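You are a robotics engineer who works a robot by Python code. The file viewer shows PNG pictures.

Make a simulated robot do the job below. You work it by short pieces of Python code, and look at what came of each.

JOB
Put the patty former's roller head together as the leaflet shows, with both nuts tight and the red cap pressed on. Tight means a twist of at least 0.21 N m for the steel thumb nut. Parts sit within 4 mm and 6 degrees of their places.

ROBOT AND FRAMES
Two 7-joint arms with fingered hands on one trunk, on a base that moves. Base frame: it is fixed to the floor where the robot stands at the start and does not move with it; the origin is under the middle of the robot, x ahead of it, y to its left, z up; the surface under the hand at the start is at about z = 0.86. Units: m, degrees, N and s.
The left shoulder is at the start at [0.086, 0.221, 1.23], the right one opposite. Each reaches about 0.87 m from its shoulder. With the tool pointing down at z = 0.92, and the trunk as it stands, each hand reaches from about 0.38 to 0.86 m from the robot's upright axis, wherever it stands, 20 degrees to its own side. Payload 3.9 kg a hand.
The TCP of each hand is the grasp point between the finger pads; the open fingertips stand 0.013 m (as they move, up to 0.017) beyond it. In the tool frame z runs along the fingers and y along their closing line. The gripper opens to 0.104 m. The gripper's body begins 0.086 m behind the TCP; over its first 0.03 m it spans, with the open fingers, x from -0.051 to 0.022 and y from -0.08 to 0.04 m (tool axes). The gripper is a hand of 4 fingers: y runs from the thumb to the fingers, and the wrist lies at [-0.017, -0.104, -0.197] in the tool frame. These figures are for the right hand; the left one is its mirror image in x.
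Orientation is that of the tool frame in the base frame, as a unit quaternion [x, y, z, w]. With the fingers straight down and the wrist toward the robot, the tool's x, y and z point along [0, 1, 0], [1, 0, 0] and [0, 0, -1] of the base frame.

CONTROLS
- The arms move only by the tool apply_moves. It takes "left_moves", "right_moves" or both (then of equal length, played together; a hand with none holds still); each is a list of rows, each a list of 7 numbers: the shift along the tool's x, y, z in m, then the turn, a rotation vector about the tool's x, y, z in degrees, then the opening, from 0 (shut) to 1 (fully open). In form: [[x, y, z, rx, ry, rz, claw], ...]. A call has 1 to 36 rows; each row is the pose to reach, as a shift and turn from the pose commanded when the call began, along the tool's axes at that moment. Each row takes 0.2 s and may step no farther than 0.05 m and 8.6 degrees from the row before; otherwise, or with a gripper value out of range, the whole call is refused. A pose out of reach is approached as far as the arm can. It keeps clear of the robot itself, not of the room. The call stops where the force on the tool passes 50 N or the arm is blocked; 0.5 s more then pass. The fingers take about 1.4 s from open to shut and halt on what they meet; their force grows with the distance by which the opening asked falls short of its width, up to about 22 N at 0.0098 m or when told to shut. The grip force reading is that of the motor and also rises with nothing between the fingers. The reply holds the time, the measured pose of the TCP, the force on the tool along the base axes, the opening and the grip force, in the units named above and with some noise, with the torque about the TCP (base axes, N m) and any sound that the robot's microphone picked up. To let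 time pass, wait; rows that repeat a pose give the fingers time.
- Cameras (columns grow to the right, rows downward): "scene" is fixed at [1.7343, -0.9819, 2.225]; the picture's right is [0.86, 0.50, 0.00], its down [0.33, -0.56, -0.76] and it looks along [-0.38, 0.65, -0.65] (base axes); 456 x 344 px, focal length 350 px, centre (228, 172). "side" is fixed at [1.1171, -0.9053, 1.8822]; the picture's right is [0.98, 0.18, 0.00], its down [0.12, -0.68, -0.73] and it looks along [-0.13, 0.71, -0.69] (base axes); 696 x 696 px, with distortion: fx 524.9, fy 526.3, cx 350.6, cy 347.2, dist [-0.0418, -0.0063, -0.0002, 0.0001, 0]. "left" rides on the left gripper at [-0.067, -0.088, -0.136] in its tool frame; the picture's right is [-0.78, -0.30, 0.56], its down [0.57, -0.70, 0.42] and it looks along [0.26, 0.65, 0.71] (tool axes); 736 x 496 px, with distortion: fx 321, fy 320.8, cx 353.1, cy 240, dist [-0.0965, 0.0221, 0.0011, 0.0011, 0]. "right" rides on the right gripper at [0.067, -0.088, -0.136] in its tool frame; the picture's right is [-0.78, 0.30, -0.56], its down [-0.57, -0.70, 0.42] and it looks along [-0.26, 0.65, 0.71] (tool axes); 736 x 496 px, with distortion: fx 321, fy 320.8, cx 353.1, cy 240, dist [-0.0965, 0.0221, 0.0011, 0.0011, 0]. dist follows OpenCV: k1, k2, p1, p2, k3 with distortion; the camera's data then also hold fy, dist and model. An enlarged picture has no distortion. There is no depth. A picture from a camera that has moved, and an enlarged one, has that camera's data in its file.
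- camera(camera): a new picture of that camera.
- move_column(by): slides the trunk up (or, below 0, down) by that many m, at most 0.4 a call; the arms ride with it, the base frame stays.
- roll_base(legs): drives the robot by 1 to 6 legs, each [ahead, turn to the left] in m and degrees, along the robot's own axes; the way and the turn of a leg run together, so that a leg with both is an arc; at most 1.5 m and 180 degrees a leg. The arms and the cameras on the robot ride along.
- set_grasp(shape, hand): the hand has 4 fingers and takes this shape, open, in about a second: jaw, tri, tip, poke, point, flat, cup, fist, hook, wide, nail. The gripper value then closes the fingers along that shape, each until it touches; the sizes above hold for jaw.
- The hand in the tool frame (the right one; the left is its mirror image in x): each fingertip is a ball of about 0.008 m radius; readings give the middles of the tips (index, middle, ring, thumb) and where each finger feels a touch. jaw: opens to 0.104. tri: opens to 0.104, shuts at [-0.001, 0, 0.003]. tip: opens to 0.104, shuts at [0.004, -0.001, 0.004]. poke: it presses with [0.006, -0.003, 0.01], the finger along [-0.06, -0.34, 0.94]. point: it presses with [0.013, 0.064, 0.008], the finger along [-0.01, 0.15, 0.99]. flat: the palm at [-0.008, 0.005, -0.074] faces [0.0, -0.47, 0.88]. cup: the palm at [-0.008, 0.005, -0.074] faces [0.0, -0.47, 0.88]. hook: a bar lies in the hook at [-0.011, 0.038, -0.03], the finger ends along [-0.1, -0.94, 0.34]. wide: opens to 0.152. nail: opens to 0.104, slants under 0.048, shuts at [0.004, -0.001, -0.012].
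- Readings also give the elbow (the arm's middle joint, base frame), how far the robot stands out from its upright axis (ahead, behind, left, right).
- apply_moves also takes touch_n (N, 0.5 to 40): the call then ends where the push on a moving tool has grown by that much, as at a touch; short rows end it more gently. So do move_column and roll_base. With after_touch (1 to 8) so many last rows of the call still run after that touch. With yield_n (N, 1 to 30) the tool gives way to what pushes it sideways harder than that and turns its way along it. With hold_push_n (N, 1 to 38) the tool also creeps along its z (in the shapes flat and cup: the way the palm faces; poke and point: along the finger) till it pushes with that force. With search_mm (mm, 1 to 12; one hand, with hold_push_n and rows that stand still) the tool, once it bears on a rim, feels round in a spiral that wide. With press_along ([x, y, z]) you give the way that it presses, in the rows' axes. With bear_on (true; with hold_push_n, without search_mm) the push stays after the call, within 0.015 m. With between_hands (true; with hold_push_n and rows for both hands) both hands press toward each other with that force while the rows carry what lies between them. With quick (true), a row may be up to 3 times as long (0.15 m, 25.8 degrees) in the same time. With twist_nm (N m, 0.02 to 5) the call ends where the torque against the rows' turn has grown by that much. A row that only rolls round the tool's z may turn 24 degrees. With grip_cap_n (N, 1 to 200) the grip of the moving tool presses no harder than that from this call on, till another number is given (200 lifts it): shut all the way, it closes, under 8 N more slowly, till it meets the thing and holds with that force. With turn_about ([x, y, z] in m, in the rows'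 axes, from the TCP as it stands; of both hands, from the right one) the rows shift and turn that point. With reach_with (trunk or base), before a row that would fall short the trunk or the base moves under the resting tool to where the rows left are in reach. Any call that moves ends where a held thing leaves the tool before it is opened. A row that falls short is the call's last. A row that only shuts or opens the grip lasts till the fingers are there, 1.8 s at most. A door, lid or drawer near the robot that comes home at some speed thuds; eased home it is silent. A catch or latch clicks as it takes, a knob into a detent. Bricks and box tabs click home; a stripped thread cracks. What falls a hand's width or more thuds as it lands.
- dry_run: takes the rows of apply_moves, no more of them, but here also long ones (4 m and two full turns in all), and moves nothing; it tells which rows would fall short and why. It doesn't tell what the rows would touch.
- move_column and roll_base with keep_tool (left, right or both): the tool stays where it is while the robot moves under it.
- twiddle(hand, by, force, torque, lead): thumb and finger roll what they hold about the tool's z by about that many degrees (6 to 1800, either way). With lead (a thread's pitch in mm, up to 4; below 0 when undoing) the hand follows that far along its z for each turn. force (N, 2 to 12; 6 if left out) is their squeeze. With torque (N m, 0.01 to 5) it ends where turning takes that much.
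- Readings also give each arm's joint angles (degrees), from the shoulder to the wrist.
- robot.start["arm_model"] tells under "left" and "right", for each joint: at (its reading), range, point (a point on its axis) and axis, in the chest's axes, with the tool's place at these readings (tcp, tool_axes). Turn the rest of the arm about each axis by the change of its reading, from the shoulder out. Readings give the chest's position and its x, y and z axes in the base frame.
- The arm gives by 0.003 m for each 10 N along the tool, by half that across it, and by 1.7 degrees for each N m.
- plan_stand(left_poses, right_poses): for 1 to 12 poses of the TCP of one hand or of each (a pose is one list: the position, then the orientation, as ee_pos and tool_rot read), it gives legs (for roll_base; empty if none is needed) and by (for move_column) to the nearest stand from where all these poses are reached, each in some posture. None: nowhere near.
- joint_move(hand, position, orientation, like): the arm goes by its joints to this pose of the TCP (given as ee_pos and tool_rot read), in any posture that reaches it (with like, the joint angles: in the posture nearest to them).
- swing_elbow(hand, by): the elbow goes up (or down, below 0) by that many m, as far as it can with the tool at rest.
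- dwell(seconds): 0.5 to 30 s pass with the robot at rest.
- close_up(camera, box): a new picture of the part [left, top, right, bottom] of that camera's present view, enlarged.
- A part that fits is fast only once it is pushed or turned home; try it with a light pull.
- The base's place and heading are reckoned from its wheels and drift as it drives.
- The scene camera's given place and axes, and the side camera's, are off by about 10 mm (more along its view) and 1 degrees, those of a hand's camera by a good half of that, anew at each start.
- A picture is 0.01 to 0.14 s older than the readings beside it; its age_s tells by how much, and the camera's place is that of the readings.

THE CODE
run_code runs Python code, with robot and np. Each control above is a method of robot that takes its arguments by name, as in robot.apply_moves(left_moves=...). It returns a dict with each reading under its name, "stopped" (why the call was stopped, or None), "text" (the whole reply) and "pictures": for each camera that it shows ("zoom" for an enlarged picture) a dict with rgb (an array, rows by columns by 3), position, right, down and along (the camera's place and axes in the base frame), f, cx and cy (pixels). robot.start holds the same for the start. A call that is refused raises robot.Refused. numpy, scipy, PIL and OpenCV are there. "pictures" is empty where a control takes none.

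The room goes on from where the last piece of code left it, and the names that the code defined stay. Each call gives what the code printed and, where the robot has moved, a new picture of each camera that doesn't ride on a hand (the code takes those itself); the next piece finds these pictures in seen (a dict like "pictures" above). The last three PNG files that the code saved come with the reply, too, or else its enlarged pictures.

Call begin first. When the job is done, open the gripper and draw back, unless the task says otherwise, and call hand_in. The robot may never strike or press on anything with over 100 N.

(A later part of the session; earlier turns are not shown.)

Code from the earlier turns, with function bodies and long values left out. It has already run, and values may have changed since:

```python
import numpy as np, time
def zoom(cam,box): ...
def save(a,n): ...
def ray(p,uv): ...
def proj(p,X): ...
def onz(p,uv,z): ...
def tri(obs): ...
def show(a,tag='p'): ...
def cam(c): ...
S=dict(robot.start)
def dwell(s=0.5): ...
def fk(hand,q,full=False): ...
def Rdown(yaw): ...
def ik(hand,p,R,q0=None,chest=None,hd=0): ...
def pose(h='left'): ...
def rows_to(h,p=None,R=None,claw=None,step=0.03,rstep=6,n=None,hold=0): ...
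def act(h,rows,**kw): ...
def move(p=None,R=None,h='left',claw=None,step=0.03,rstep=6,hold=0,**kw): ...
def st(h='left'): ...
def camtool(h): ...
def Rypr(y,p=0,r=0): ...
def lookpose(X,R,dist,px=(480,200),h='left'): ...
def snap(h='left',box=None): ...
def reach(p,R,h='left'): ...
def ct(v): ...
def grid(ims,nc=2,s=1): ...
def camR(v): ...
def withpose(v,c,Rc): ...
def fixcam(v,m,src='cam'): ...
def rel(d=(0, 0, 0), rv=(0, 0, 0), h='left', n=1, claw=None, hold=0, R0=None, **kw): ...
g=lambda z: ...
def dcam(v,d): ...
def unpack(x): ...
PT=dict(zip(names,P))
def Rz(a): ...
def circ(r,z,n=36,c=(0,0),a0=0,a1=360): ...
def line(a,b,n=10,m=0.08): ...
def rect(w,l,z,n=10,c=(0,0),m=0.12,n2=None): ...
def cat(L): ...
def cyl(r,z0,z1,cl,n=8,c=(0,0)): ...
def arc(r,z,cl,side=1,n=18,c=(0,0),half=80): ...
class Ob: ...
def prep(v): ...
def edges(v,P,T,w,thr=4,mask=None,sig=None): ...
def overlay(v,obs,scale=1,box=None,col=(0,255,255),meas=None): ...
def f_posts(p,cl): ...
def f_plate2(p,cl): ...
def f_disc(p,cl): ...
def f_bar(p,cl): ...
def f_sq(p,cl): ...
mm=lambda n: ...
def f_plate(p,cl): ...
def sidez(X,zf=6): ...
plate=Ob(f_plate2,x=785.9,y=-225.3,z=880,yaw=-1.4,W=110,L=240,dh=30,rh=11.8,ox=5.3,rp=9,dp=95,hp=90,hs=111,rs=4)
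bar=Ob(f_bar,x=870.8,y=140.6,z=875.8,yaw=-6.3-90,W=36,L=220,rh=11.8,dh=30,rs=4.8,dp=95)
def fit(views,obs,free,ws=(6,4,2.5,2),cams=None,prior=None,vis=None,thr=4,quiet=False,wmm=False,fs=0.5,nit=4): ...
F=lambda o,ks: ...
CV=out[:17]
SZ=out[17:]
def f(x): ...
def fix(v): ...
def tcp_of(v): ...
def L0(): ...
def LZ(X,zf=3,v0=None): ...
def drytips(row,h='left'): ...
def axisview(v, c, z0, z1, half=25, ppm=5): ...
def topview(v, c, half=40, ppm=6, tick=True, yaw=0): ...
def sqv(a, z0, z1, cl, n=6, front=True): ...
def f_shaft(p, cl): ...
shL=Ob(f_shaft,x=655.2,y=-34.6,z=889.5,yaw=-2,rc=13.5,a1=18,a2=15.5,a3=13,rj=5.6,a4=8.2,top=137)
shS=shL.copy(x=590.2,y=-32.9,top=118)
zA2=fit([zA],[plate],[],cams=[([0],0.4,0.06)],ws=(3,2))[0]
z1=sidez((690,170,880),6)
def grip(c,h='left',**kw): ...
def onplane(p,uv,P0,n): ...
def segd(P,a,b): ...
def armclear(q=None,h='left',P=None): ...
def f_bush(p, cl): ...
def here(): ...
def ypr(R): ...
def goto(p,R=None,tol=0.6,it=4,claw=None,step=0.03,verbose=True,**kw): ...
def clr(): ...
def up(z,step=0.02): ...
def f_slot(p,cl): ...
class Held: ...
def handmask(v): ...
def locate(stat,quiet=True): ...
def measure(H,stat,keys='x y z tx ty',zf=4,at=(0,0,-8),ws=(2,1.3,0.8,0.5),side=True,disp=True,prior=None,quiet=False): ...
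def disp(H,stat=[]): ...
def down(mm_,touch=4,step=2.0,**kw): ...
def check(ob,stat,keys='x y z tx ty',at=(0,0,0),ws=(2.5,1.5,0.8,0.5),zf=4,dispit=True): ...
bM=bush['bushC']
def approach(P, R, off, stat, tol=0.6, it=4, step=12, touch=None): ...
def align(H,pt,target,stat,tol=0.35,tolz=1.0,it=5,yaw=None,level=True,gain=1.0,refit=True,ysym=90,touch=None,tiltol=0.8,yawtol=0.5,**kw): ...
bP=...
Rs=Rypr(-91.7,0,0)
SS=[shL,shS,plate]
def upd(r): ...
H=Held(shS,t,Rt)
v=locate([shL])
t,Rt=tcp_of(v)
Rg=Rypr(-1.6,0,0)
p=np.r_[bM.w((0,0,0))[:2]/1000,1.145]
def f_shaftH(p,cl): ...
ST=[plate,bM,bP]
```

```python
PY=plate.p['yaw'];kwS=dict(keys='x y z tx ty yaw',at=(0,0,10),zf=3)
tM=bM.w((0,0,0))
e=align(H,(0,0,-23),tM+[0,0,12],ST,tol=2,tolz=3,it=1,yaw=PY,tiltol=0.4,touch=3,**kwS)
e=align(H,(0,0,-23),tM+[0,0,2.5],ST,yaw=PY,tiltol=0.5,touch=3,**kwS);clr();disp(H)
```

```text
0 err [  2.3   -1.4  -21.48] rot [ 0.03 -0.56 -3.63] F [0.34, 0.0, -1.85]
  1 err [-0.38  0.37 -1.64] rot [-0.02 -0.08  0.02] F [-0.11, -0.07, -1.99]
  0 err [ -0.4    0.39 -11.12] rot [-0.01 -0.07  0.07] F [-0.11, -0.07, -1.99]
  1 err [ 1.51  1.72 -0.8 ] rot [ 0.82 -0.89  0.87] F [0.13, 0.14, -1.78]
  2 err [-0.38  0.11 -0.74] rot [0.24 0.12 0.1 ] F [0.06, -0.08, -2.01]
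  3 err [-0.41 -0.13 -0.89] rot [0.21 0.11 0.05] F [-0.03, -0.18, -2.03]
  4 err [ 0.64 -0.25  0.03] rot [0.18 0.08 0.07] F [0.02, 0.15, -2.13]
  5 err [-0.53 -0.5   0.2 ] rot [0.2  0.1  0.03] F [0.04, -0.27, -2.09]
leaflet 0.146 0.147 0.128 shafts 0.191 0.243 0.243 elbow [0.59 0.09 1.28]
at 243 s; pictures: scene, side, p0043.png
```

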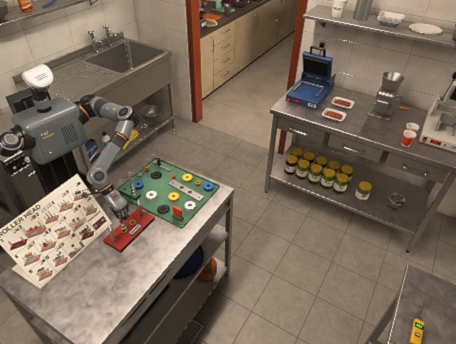

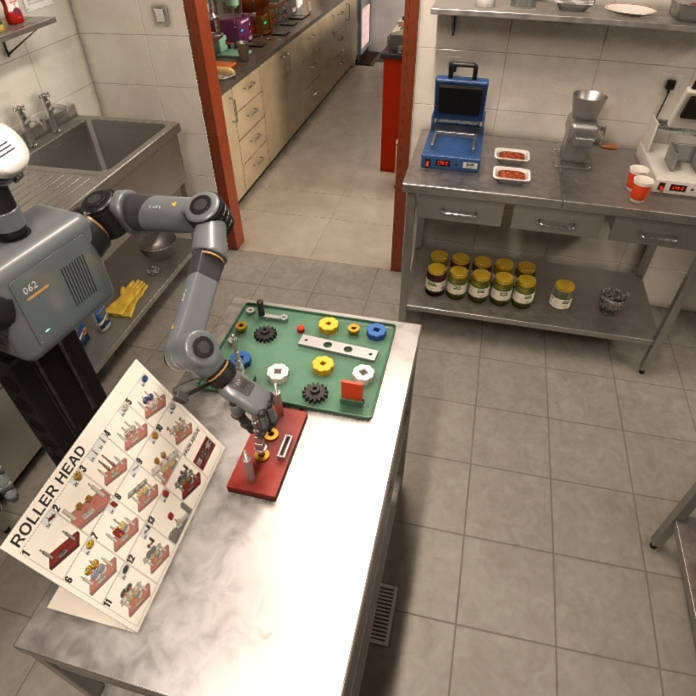

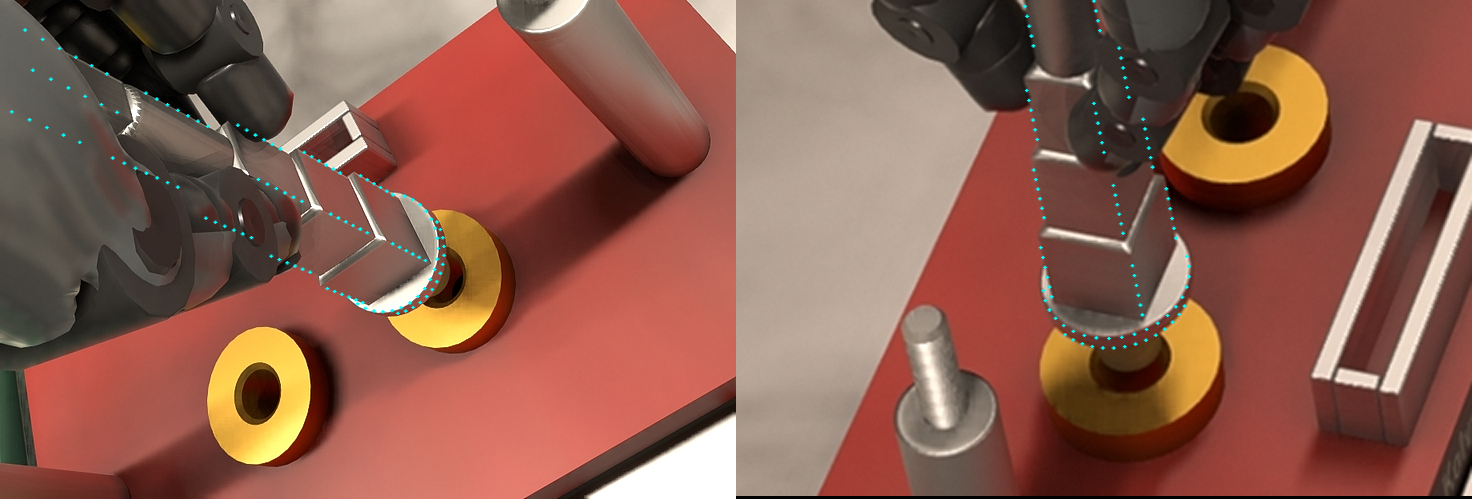

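```python
r=rel((-0.0004,-0.0004,-0.008),n=4,touch_n=4);dwell()
measure(H,ST,quiet=True,disp=False,**kwS);print(shS.w((0,0,-23))-tM,shS.p['tx'],shS.p['ty'],S['left_mean force'])
if not r['stopped']:
    r=down(17,4,2)
    measure(H,ST,quiet=True,disp=False,**kwS);print(shS.w((0,0,-3))-tM,shS.p['tx'],shS.p['ty'],shS.p['yaw'],S['left_mean force'])
disp(H)
```

```text
[ 0.0741  0.3464 -4.984 ] -0.4953933111233024 -0.6227017005448114 [0.25, 0.18, -2.68]
[-0.3429  0.4119  0.2274] -0.5283765844302523 -0.7238313663181183 91.98176024641158 [0.5, -0.67, 2.23]
at 248 s; pictures: scene, side, p0044.png
```

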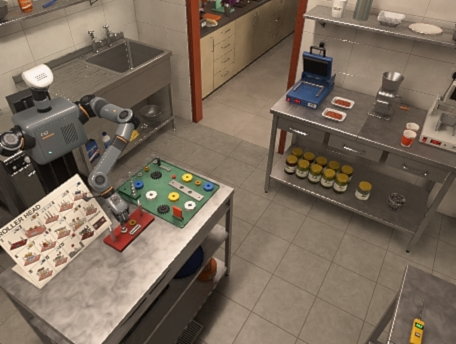

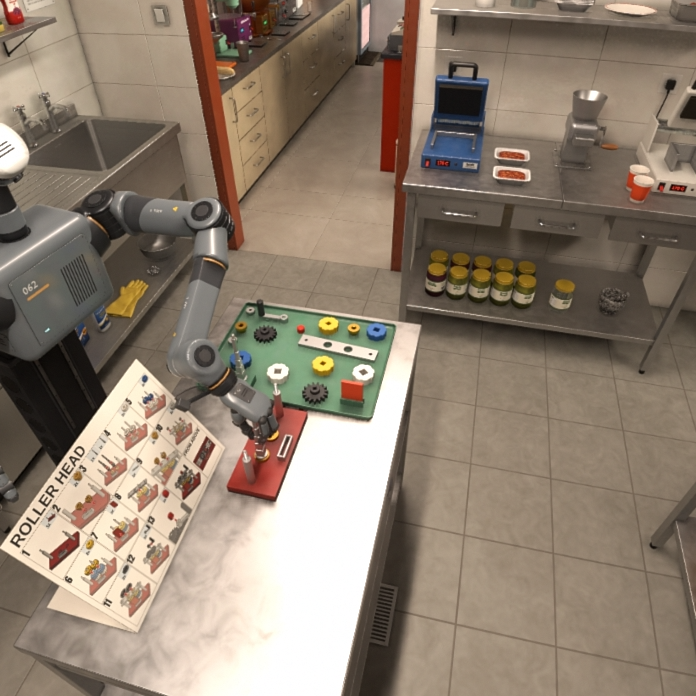

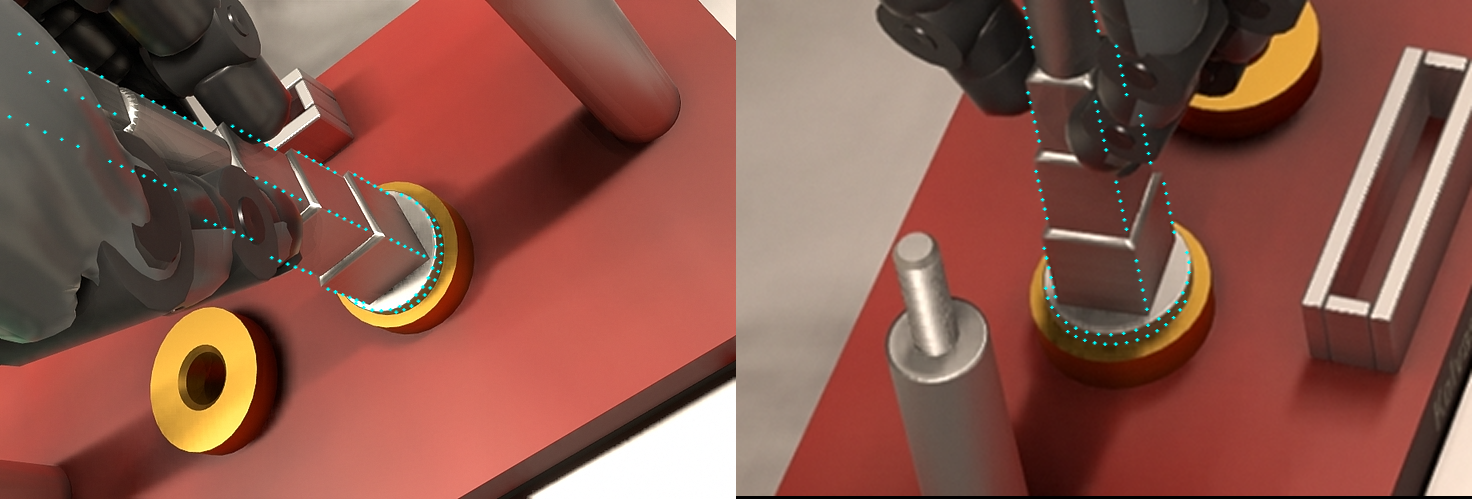

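```python
rel((0,0,0.001),(0,0,-3.5),n=2);dwell()
grip(0.36);dwell()
rel((0,0,0.09),n=8);dwell()
shS.fn=f_shaft
def check(ob,stat,keys='x y z tx ty',at=(0,0,0),ws=(2.5,1.5,0.8,0.5),zf=4,dispit=True,extra=[]):
    v=locate(stat);c=ob.w(at);vs=[LZ(c,zf,v),sidez(c)]
    fit(vs,[ob],F(ob,keys),ws=ws,wmm=True,prior=dict(x=2,y=2,z=3,tx=3,ty=3,yaw=8),fs=0.7)
    if dispit: show(grid([overlay(vs[0],[ob]+extra),overlay(vs[1],[ob]+extra,1.4,(85,170,610,525))],2))
    return vs
check(shS,ST,'x y z tx ty yaw',at=(0,0,50),zf=3);print(shS.w((0,0,-3))-tM)
```

```text
x=784.37(0.05) y=-254.47(0.05) z=894.35(0.15) tx=-0.02(0.04) ty=0.03(0.04) yaw=89.48(0.24)
  med px 0.22 [(0, 96, 115), (1, 101, 115)]
[-0.6269  0.453   0.1724]
at 254 s; pictures: scene, side, p0045.png
```

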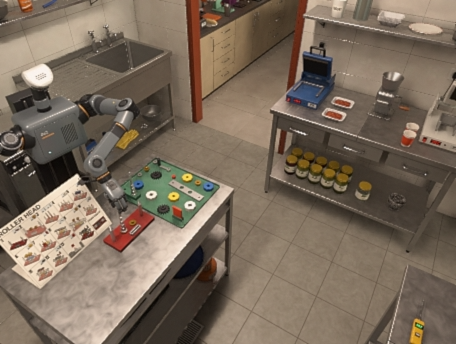

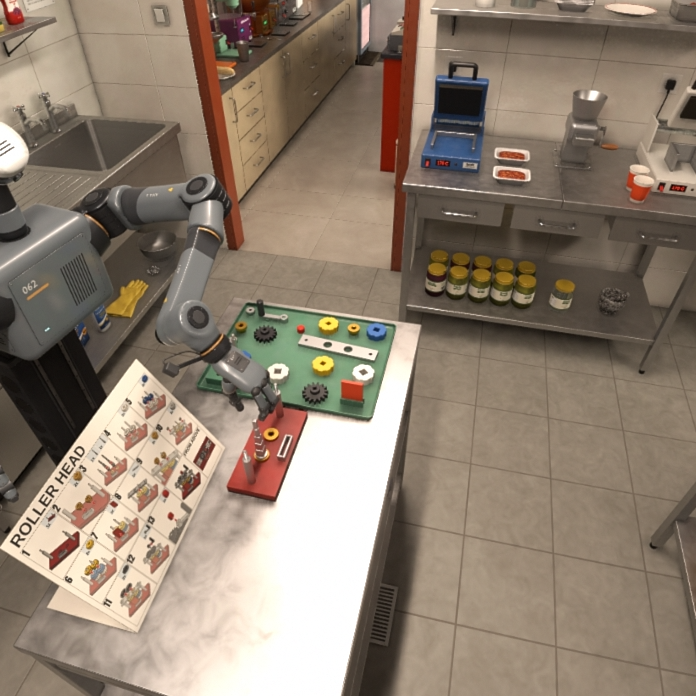

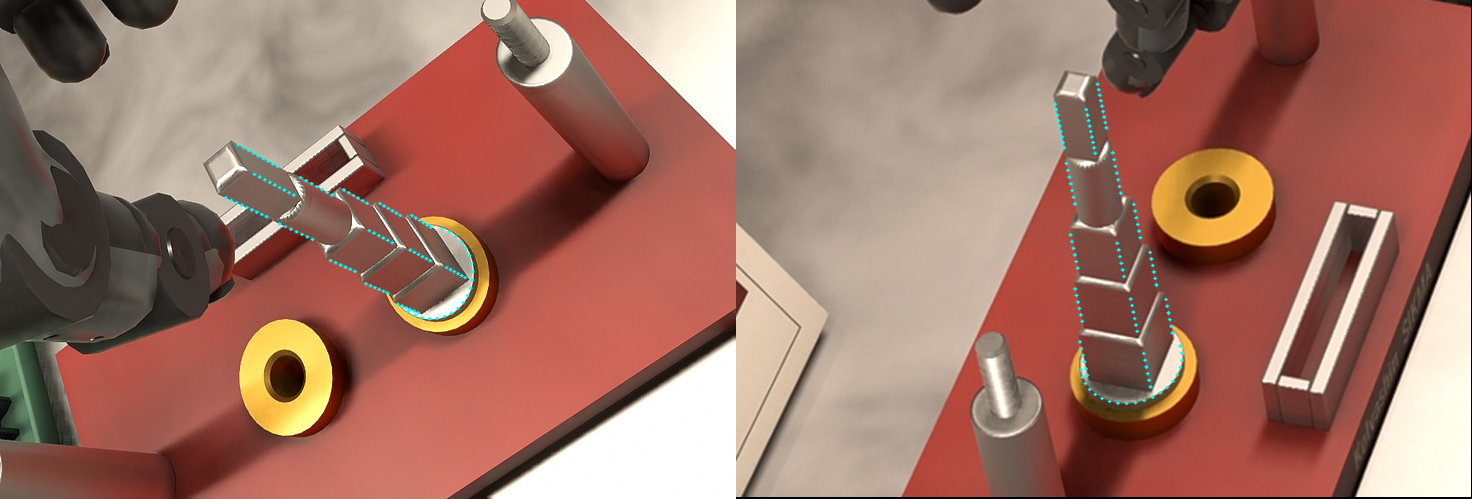

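```python
up(1110)
Rs=Rypr(-91.2,0,0);p=np.r_[shL.w((0,0,0))[:2]/1000,1.11];print(reach(p,Rs)[0])
move(p,Rs);dwell()
SS=[shL,plate]
approach(shL.w((0,0,160)),Rs,(1.5,-0.3,3.6),SS,tol=1.5,it=2,step=20)
approach(shL.w((0,0,75)),Rs,(1.5,-0.3,3.6),[shL],tol=1.2,it=2,step=10)
t,Rt=approach(shL.w((0,0,61.5)),Rs,(1.5,-0.3,3.6),[shL],tol=0.6,it=4,step=4);st()
H=Held(shL,t,Rt)
grip(0.0,grip_cap_n=10);dwell();print(S['left_gripper_width'],S['left_grasp_force'],S.get('left_touch'),S['left_fingertips'],S['left_mean force'])
for k in range(3):
    r=rel((0,0,0.006),n=2);dwell();print(S['left_mean force'],S['left_gripper_width'])
v=L0();t,Rt=tcp_of(v);H.put(t,Rt);show(grid([overlay(LZ(shL.w((0,0,20)),3,v),[shL]),overlay(sidez(shL.w((20,0,50)),6),[shL])],2))
```

```text
True
approach err [ 0.05  1.15 -0.25] [-91.4   0.4  -0.3] F [0.32, -0.02, 0.07] n 2
approach err [ 1.01 -0.43 -1.54] [-90.8  -0.1   0.1] F [-0.26, 0.25, -0.47] n 2
approach err [ 0.13  0.47 -0.02] [-91.3  -0.1   0.1] F [0.04, 0.16, 0.27] n 2
left p [ 0.6521 -0.0366  0.955 ] ypr [-91.38  -0.11   0.  ] F [-0.3, 0.0, -0.5] T [0.02, -0.01, 0.0] w 0.0357 g 0.1 q [78.8, 84.3, -89.2, 127.6, 110.7, -37.0, -34.4]
0.0052 6.9 [[-0.0048, 0.0051, 0.0034], [0.0077, 0.0038, 0.0036], None, [-0.0005, -0.0071, 0.0026]] [[-0.0076, 0.0102, 0.0041], [0.0105, 0.01, 0.0038], [0.03, -0.0069, -0.06], [-0.0006, -0.0138, 0.0029]] [0.33, 0.6, 0.18]
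[0.2, -0.14, -1.83] 0.0044
[0.32, 0.09, -2.33] 0.0044
[-0.1, -0.22, -2.48] 0.0053
at 274 s; pictures: scene, side, p0046.png
```

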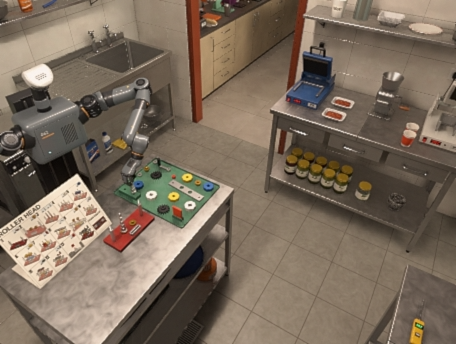

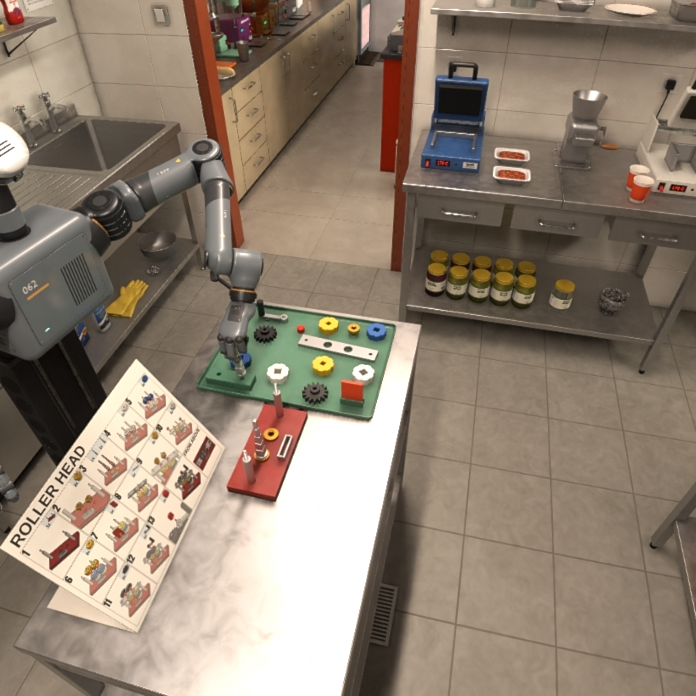

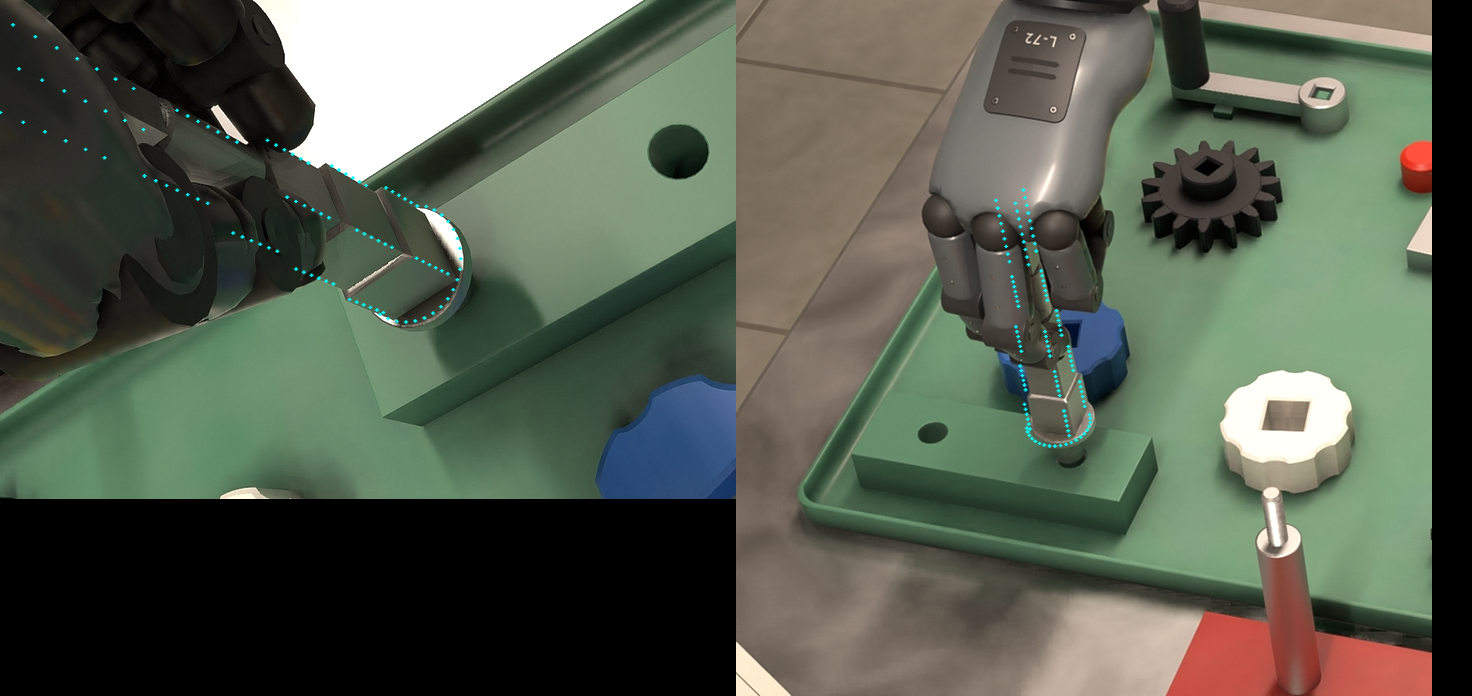

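```python
rel((0,0,0.012),n=3);up(1120,0.02)
tP=bP.w((0,0,0));p=np.r_[tP[:2]/1000,1.12];print(reach(p,Rg)[0])
move(p,Rg,step=0.02,rstep=5)
move(p-[0,0,0.10],Rg,step=0.02);dwell();st()
shL.fn=f_shaftH;shL.p.update(tc=3)
bM.p.update(x=784.7,y=-254.7)
ST=[plate,bP,shS]
measure(H,ST,**kwS);print(H.d)
e=align(H,(0,0,-23),tP+[0,0,12],ST,tol=2,tolz=3,it=1,yaw=PY,tiltol=0.4,**kwS)
e=align(H,(0,0,-23),tP+[0,0,2.5],ST,tol=0.55,yaw=PY,tiltol=0.5,**kwS);disp(H)
```

```text
True
left p [ 0.7881 -0.1965  1.0183] ypr [-1.7   0.07 -0.41] F [-0.3, -0.5, -2.0] T [-0.01, 0.01, 0.04] w 0.0046 g 9.6 q [96.7, 44.6, -97.2, 103.8, 59.4, -69.0, 99.5]
x=785.87(0.04) y=-194.92(0.04) z=951.80(0.10) tx=-0.64(0.04) ty=0.83(0.04) yaw=90.05(0.19)
  med px 0.20 [(0, 66, 120), (1, 100, 120)]
[ 1.2023 -1.4924 66.1085]
  0 err [  1.58   0.14 -25.57] rot [ 0.64 -0.84 -1.58] F [-0.17, 0.21, -1.95]
  1 err [ 0.28 -1.    0.11] rot [-0.11  0.18 -0.36] F [0.06, 0.12, -2.3]
  0 err [ 0.29 -0.99 -9.42] rot [-0.11  0.17 -0.36] F [0.06, 0.12, -2.3]
  1 err [ 0.36  0.49 -0.13] rot [-0.07  0.2  -0.43] F [0.03, -0.1, -2.34]
  2 err [-0.44 -0.9  -0.13] rot [-0.07  0.2  -0.34] F [0.31, -0.01, -2.16]
  3 err [ 0.13 -0.12 -0.02] rot [-0.02  0.19 -0.47] F [0.21, -0.02, -2.29]
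at 288 s; pictures: scene, side, p0047.png, p0048.png
```

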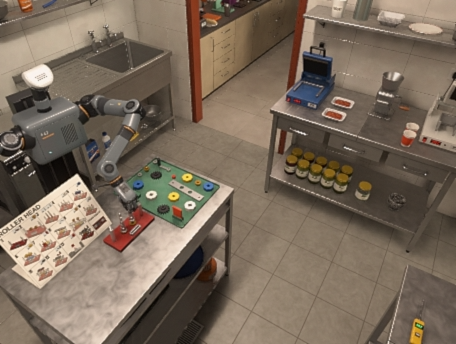

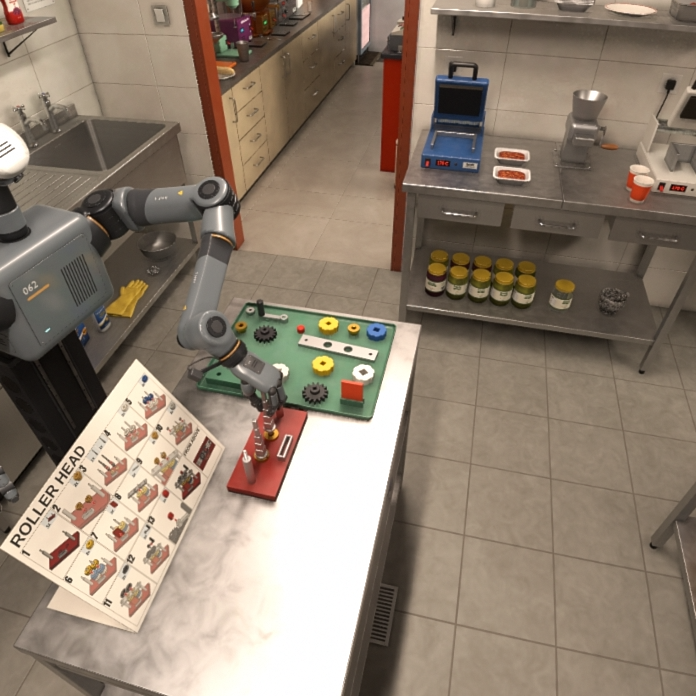

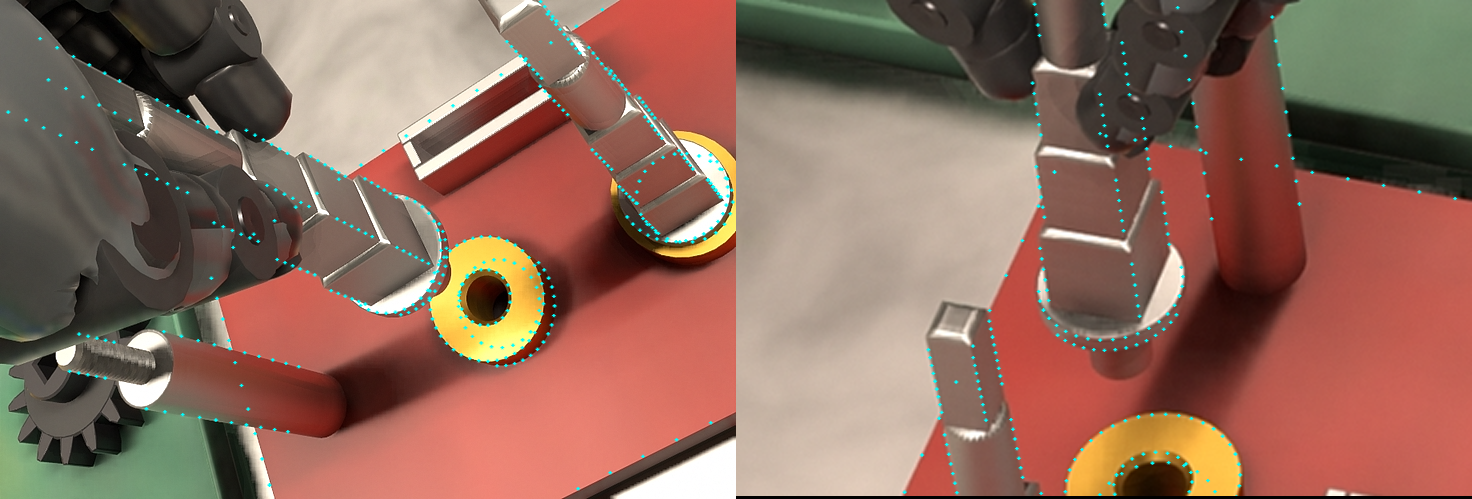

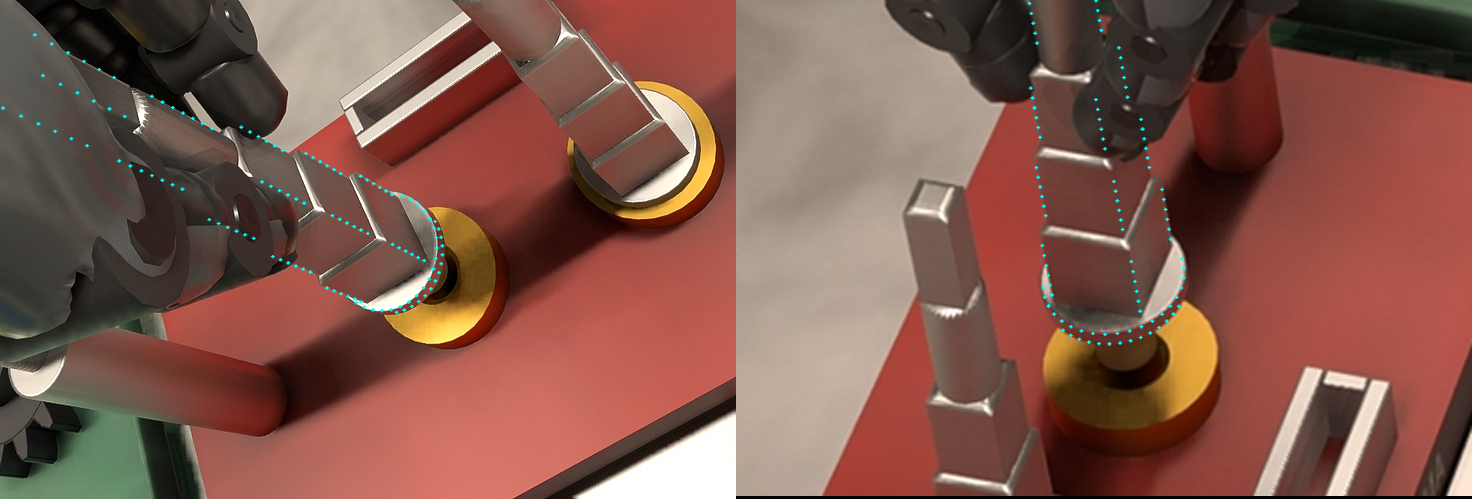

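```python
r=down(8,4,2)
measure(H,ST,quiet=True,disp=False,**kwS);print(shL.w((0,0,-23))-tP,shL.p['tx'],shL.p['ty'],S['left_mean force'])
if not r['stopped']:
    r=down(-(tP[2]-shL.w((0,0,-3))[2])+0.8,4,2)
    measure(H,ST,quiet=True,disp=False,**kwS);e=shL.w((0,0,-3))-tP;print(e,shL.p['tx'],shL.p['ty'],shL.p['yaw'],S['left_mean force'])
    if e[2]<1.5:
        grip(0.36);dwell();rel((0,0,0.115),n=10);dwell();shL.fn=f_shaft
        check(shL,ST,'x y z tx ty yaw',at=(0,0,60),zf=2.5);print(shL.w((0,0,-3))-tP)
```

```text
[ 0.0525  0.5778 -4.9998] -0.005805859718229119 -0.14664204611697096 [0.13, 0.21, -2.22]
[-0.0074  0.2214 -0.0177] -0.045041262635370054 0.1913238569157607 91.25409949895584 [0.14, -0.12, -1.66]
x=787.14(0.05) y=-194.81(0.05) z=894.28(0.15) tx=0.03(0.04) ty=0.04(0.03) yaw=90.73(0.27)
  med px 0.19 [(0, 99, 115), (1, 107, 115)]
[-0.0603  0.1759  0.2221]
at 297 s; pictures: scene, side, p0049.png
```

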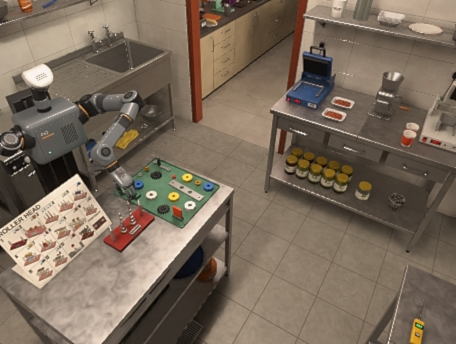

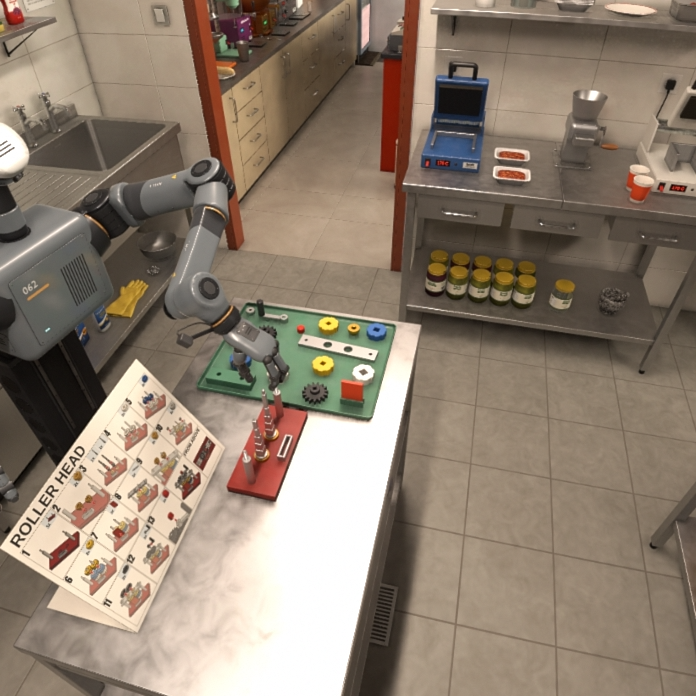

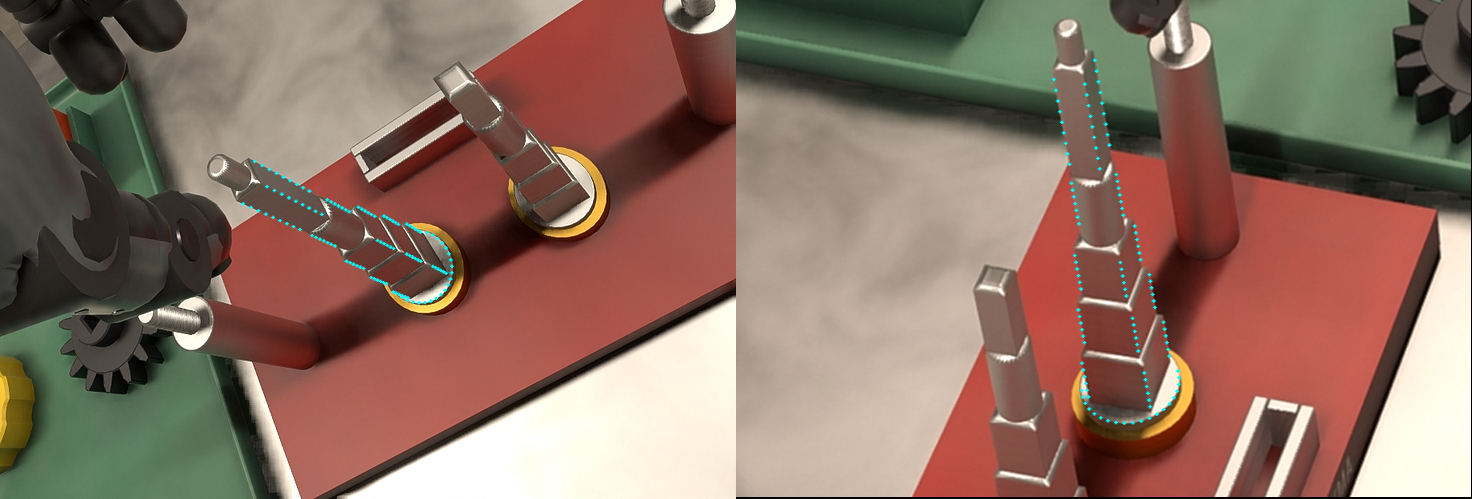

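```python
def f_roll(p,cl):
    L=[];zc=-p['ch'];az=np.degrees(np.arctan2(cl[1],cl[0]))
    for k in range(8):
        a=45*k
        L.append(circ(p['r'],zc,5,a0=a+12,a1=a+33))
        c=p['dn']*np.array([np.cos(np.radians(a)),np.sin(np.radians(a))]);h=np.degrees(np.arcsin(3.8/p['rn']))
        L.append(circ(p['rn'],zc,4,c,a+180-h,a+180+h))
    L.append(rect(p['a'],p['a'],zc,7,m=0.15))
    k0=int(np.round((az-22.5)/45))
    for k in (k0-1,k0,k0+1): L.append(circ(p['r'],-p['h']+p['ch'],5,a0=45*k+12,a1=45*k+33))
    return L
up(1110)
RO={}
for n,a in [('w1',18.8),('w2',18.8),('blN',16.2),('blF',16.2),('y1',13.6),('y2',13.6)]:
    RO[n]=Ob(f_roll,x=PT[n][0]*1000,y=PT[n][1]*1000,z=885.8,r=29,ch=1,dn=36,rn=9,a=a,h=20)
show(grid([topview(CV[i],RO[n].w((0,0,0)),36,5) for n,i in [('w1',0),('w2',14),('blN',4),('blF',7),('y1',14),('y2',7)]],3))
```

```text
at 298 s; pictures: scene, side, p0050.png
```

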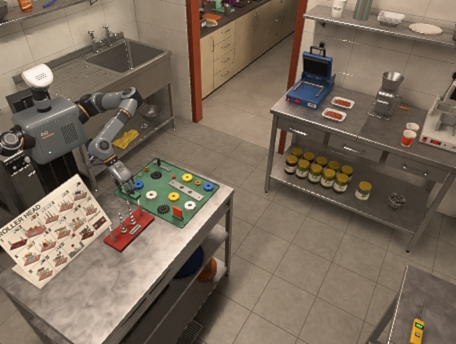

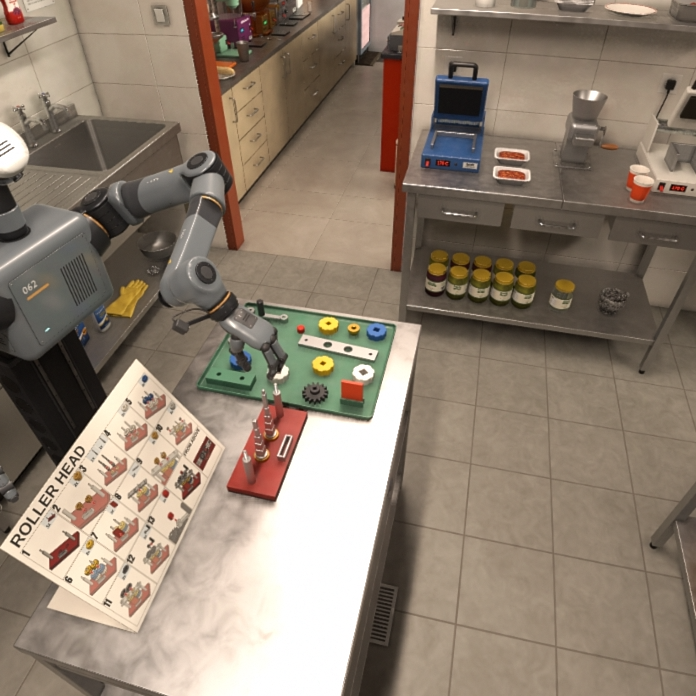

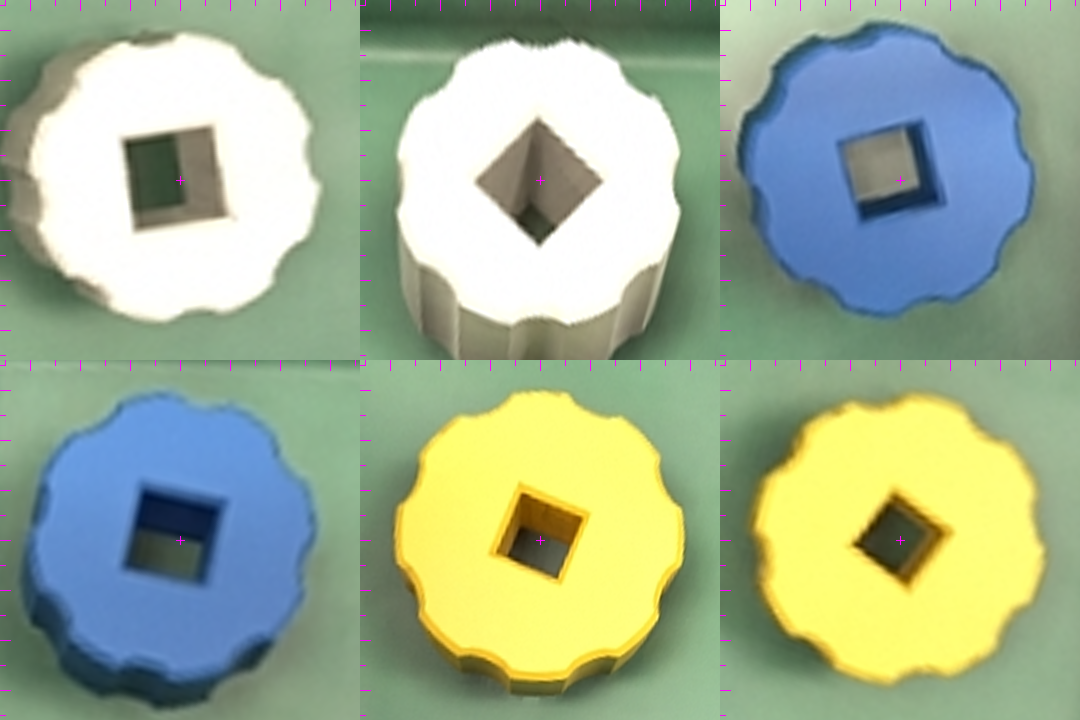

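```python
for n,y,dx,dy in [('w1',8.5,0.5,1),('w2',45,0,0.2),('blN',15,1.5,2),('blF',-12,1,1),('y1',-23,1.2,0),('y2',-39,0.2,0)]:
    RO[n].p['yaw']=y;RO[n].p['x']+=dx;RO[n].p['y']+=dy
rl=list(RO.values());vs=[CV[i] for i in (0,1,3,4,5,6,7,12,13,14,15,16)]+[SZ[1],SZ[2],z1]
fit(vs,rl,[a for o in rl for a in F(o,'x y yaw')]+F(rl,'z r dn rn h')+F(rl[:2],'a')+F(rl[2:4],'a')+F(rl[4:],'a'),ws=(1.6,1.2,0.8),wmm=True)
show(overlay(SZ[2],rl,2,(0,150,696,560)))
```

```text
x=739.25(0.02) y=8.37(0.02) yaw=8.78(0.16) x=960.89(0.03) y=49.97(0.02) yaw=45.19(0.24) x=623.54(0.02) y=36.29(0.02) yaw=14.58(0.20) x=966.36(0.03) y=223.07(0.03) yaw=-12.23(0.29) x=848.77(0.02) y=60.49(0.02) yaw=-22.86(0.16) x=825.13(0.02) y=222.09(0.02) yaw=-37.36(0.18) z=886.37(0.01) r=28.99(0.01) dn=39.17(0.85) rn=12.25(0.84) h=21.02(0.03) a=18.50(0.04) a=16.51(0.05) a=13.50(0.03)
  med px 0.17
at 298 s; pictures: p0051.png
```

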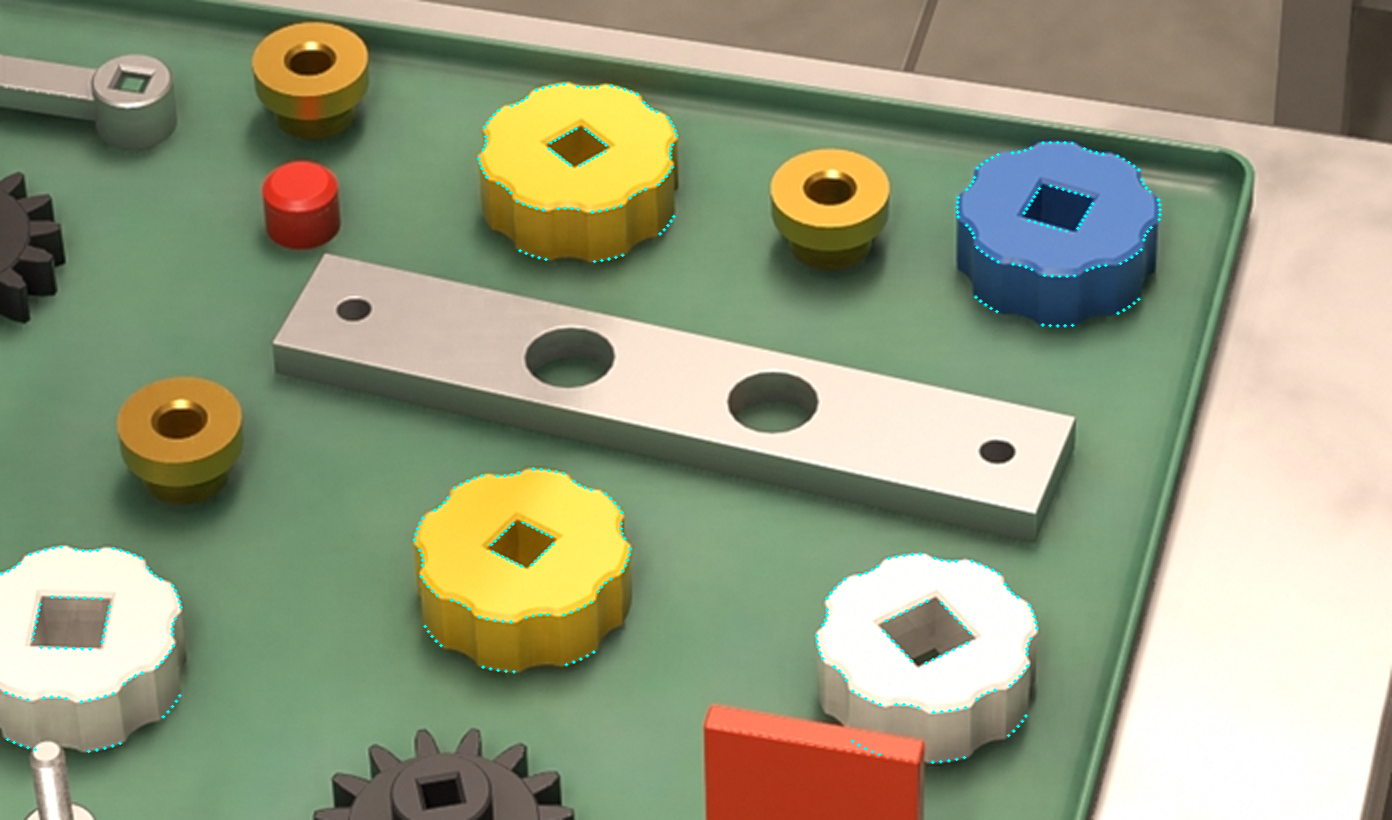

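```python
print('holder corners',onz(zA2,(276,352),0.8867)*1000,onz(zA2,(288,407),0.8867)*1000,onz(zA2,(531,317),0.8867)*1000)
def f_rollH(p,cl): return f_roll(p,cl)
o=RO['w1'];Rk=Rypr(o.p['yaw'],0,3)
move(np.r_[o.w((0,0,0))[:2]/1000,1.10],Rk);grip(0.66)
move(o.w((0,0,45))/1000,Rk);dwell()
TS=[o,RO['y1'],RO['blN'],bar]
approach(o.w((0,0,20)),Rk,(0.7,0.3,3.6),TS,tol=1.2,it=2);print(S['left_fingertips']);st()
v=locate(TS);show(grid([overlay(v,TS),sidez(o.w((0,0,30)),6)['rgb']],2))
```

```text
holder corners [682.8862 -55.2792 886.7   ] [684.8302 -14.8244 886.7   ] [561.3216 -10.727  886.7   ]
approach err [ 0.87  0.74 -0.69] [8.9 0.4 3.2] F [0.02, -0.27, -0.17] n 2
[[-0.0121, 0.0419, 0.0038], [0.0108, 0.0417, 0.0042], [0.0304, -0.007, -0.0551], [-0.0002, -0.0438, 0.0028]]
left p [0.7379 0.0066 0.9119] ypr [8.94 0.48 3.21] F [0.6, 0.0, 0.6] T [-0.01, 0.0, 0.02] w 0.0682 g 0.0 q [83.4, 71.3, -109.2, 126.0, 37.0, -67.6, 111.6]
at 306 s; pictures: scene, side, p0052.png
```

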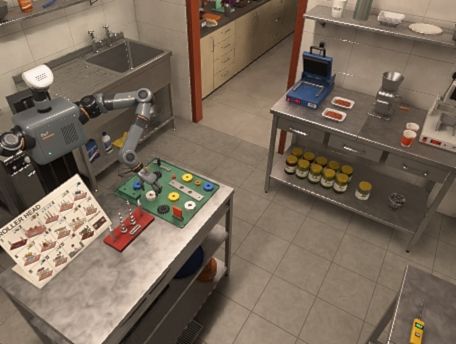

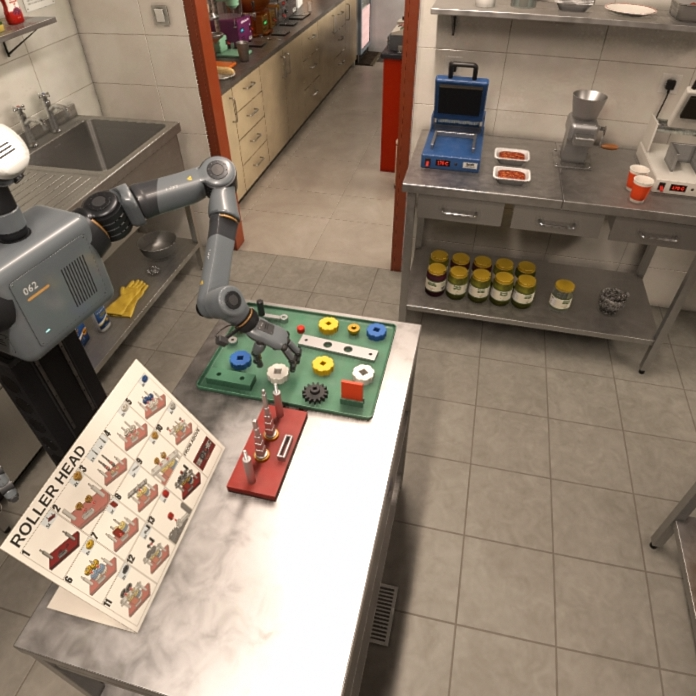

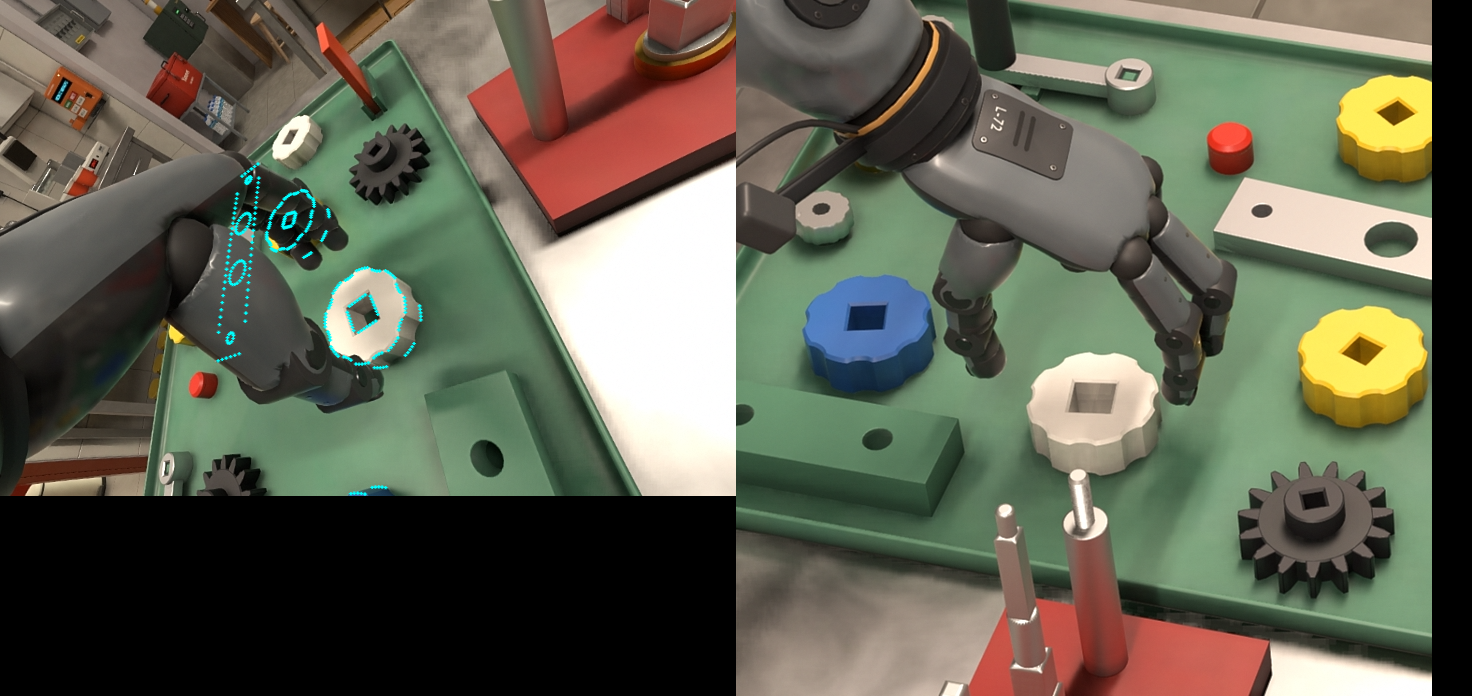

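```python
t,Rt=approach(o.w((0,0,-6)),Rk,(0.7,0.3,3.6),[o,plate],tol=0.7,touch=3)
H=Held(o,t,Rt)
grip(0.0,grip_cap_n=8);dwell();print(S['left_gripper_width'],S['left_grasp_force'],S.get('left_touch'),S['left_fingertips'])
rel((0,0,0.015),n=3);dwell();print(S['left_mean force']);up(1095)
ST=[plate,shS,shL]
Rp=Rypr(shS.p['yaw']-90,0,3)
move(np.r_[shS.w((0,0,0))[:2]/1000,1.095],Rp,step=0.025)
move(np.r_[shS.w((0,0,0))[:2]/1000,1.055],Rp,step=0.02);dwell();st()
kwR=dict(keys='x y z tx ty yaw',at=(0,0,-8),zf=3)
measure(H,ST,**kwR);print(H.d)
```

```text
approach err [0.23 0.16 0.54] [ 8.8 -0.3  2.9] F [0.32, 0.03, -0.11] n 4
0.0507 7.6 [[-0.0074, 0.0267, 0.0036], [0.0094, 0.0275, 0.0037], None, [0.0002, -0.0287, 0.0033]] [[-0.0097, 0.0328, 0.0046], [0.0109, 0.0332, 0.005], [0.0301, -0.0066, -0.0612], [0.0002, -0.0352, 0.003]]
[-0.27, -0.26, -0.47]
left p [ 0.7831 -0.2533  1.054 ] ypr [-0.65 -0.06  3.  ] F [0.1, 0.4, 0.2] T [-0.02, 0.02, 0.03] w 0.0505 g 8.2 q [102.7, 33.0, -95.3, 92.5, 67.7, -74.8, 96.4]
x=784.82(0.03) y=-252.01(0.03) z=1055.43(0.04) tx=0.90(0.11) ty=-0.10(0.09) yaw=-0.23(0.25)
  med px 0.22 [(0, 81, 115), (1, 91, 115)]
[ 1.4577  0.9297 -2.209 ]
at 321 s; pictures: scene, side, p0053.png
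```

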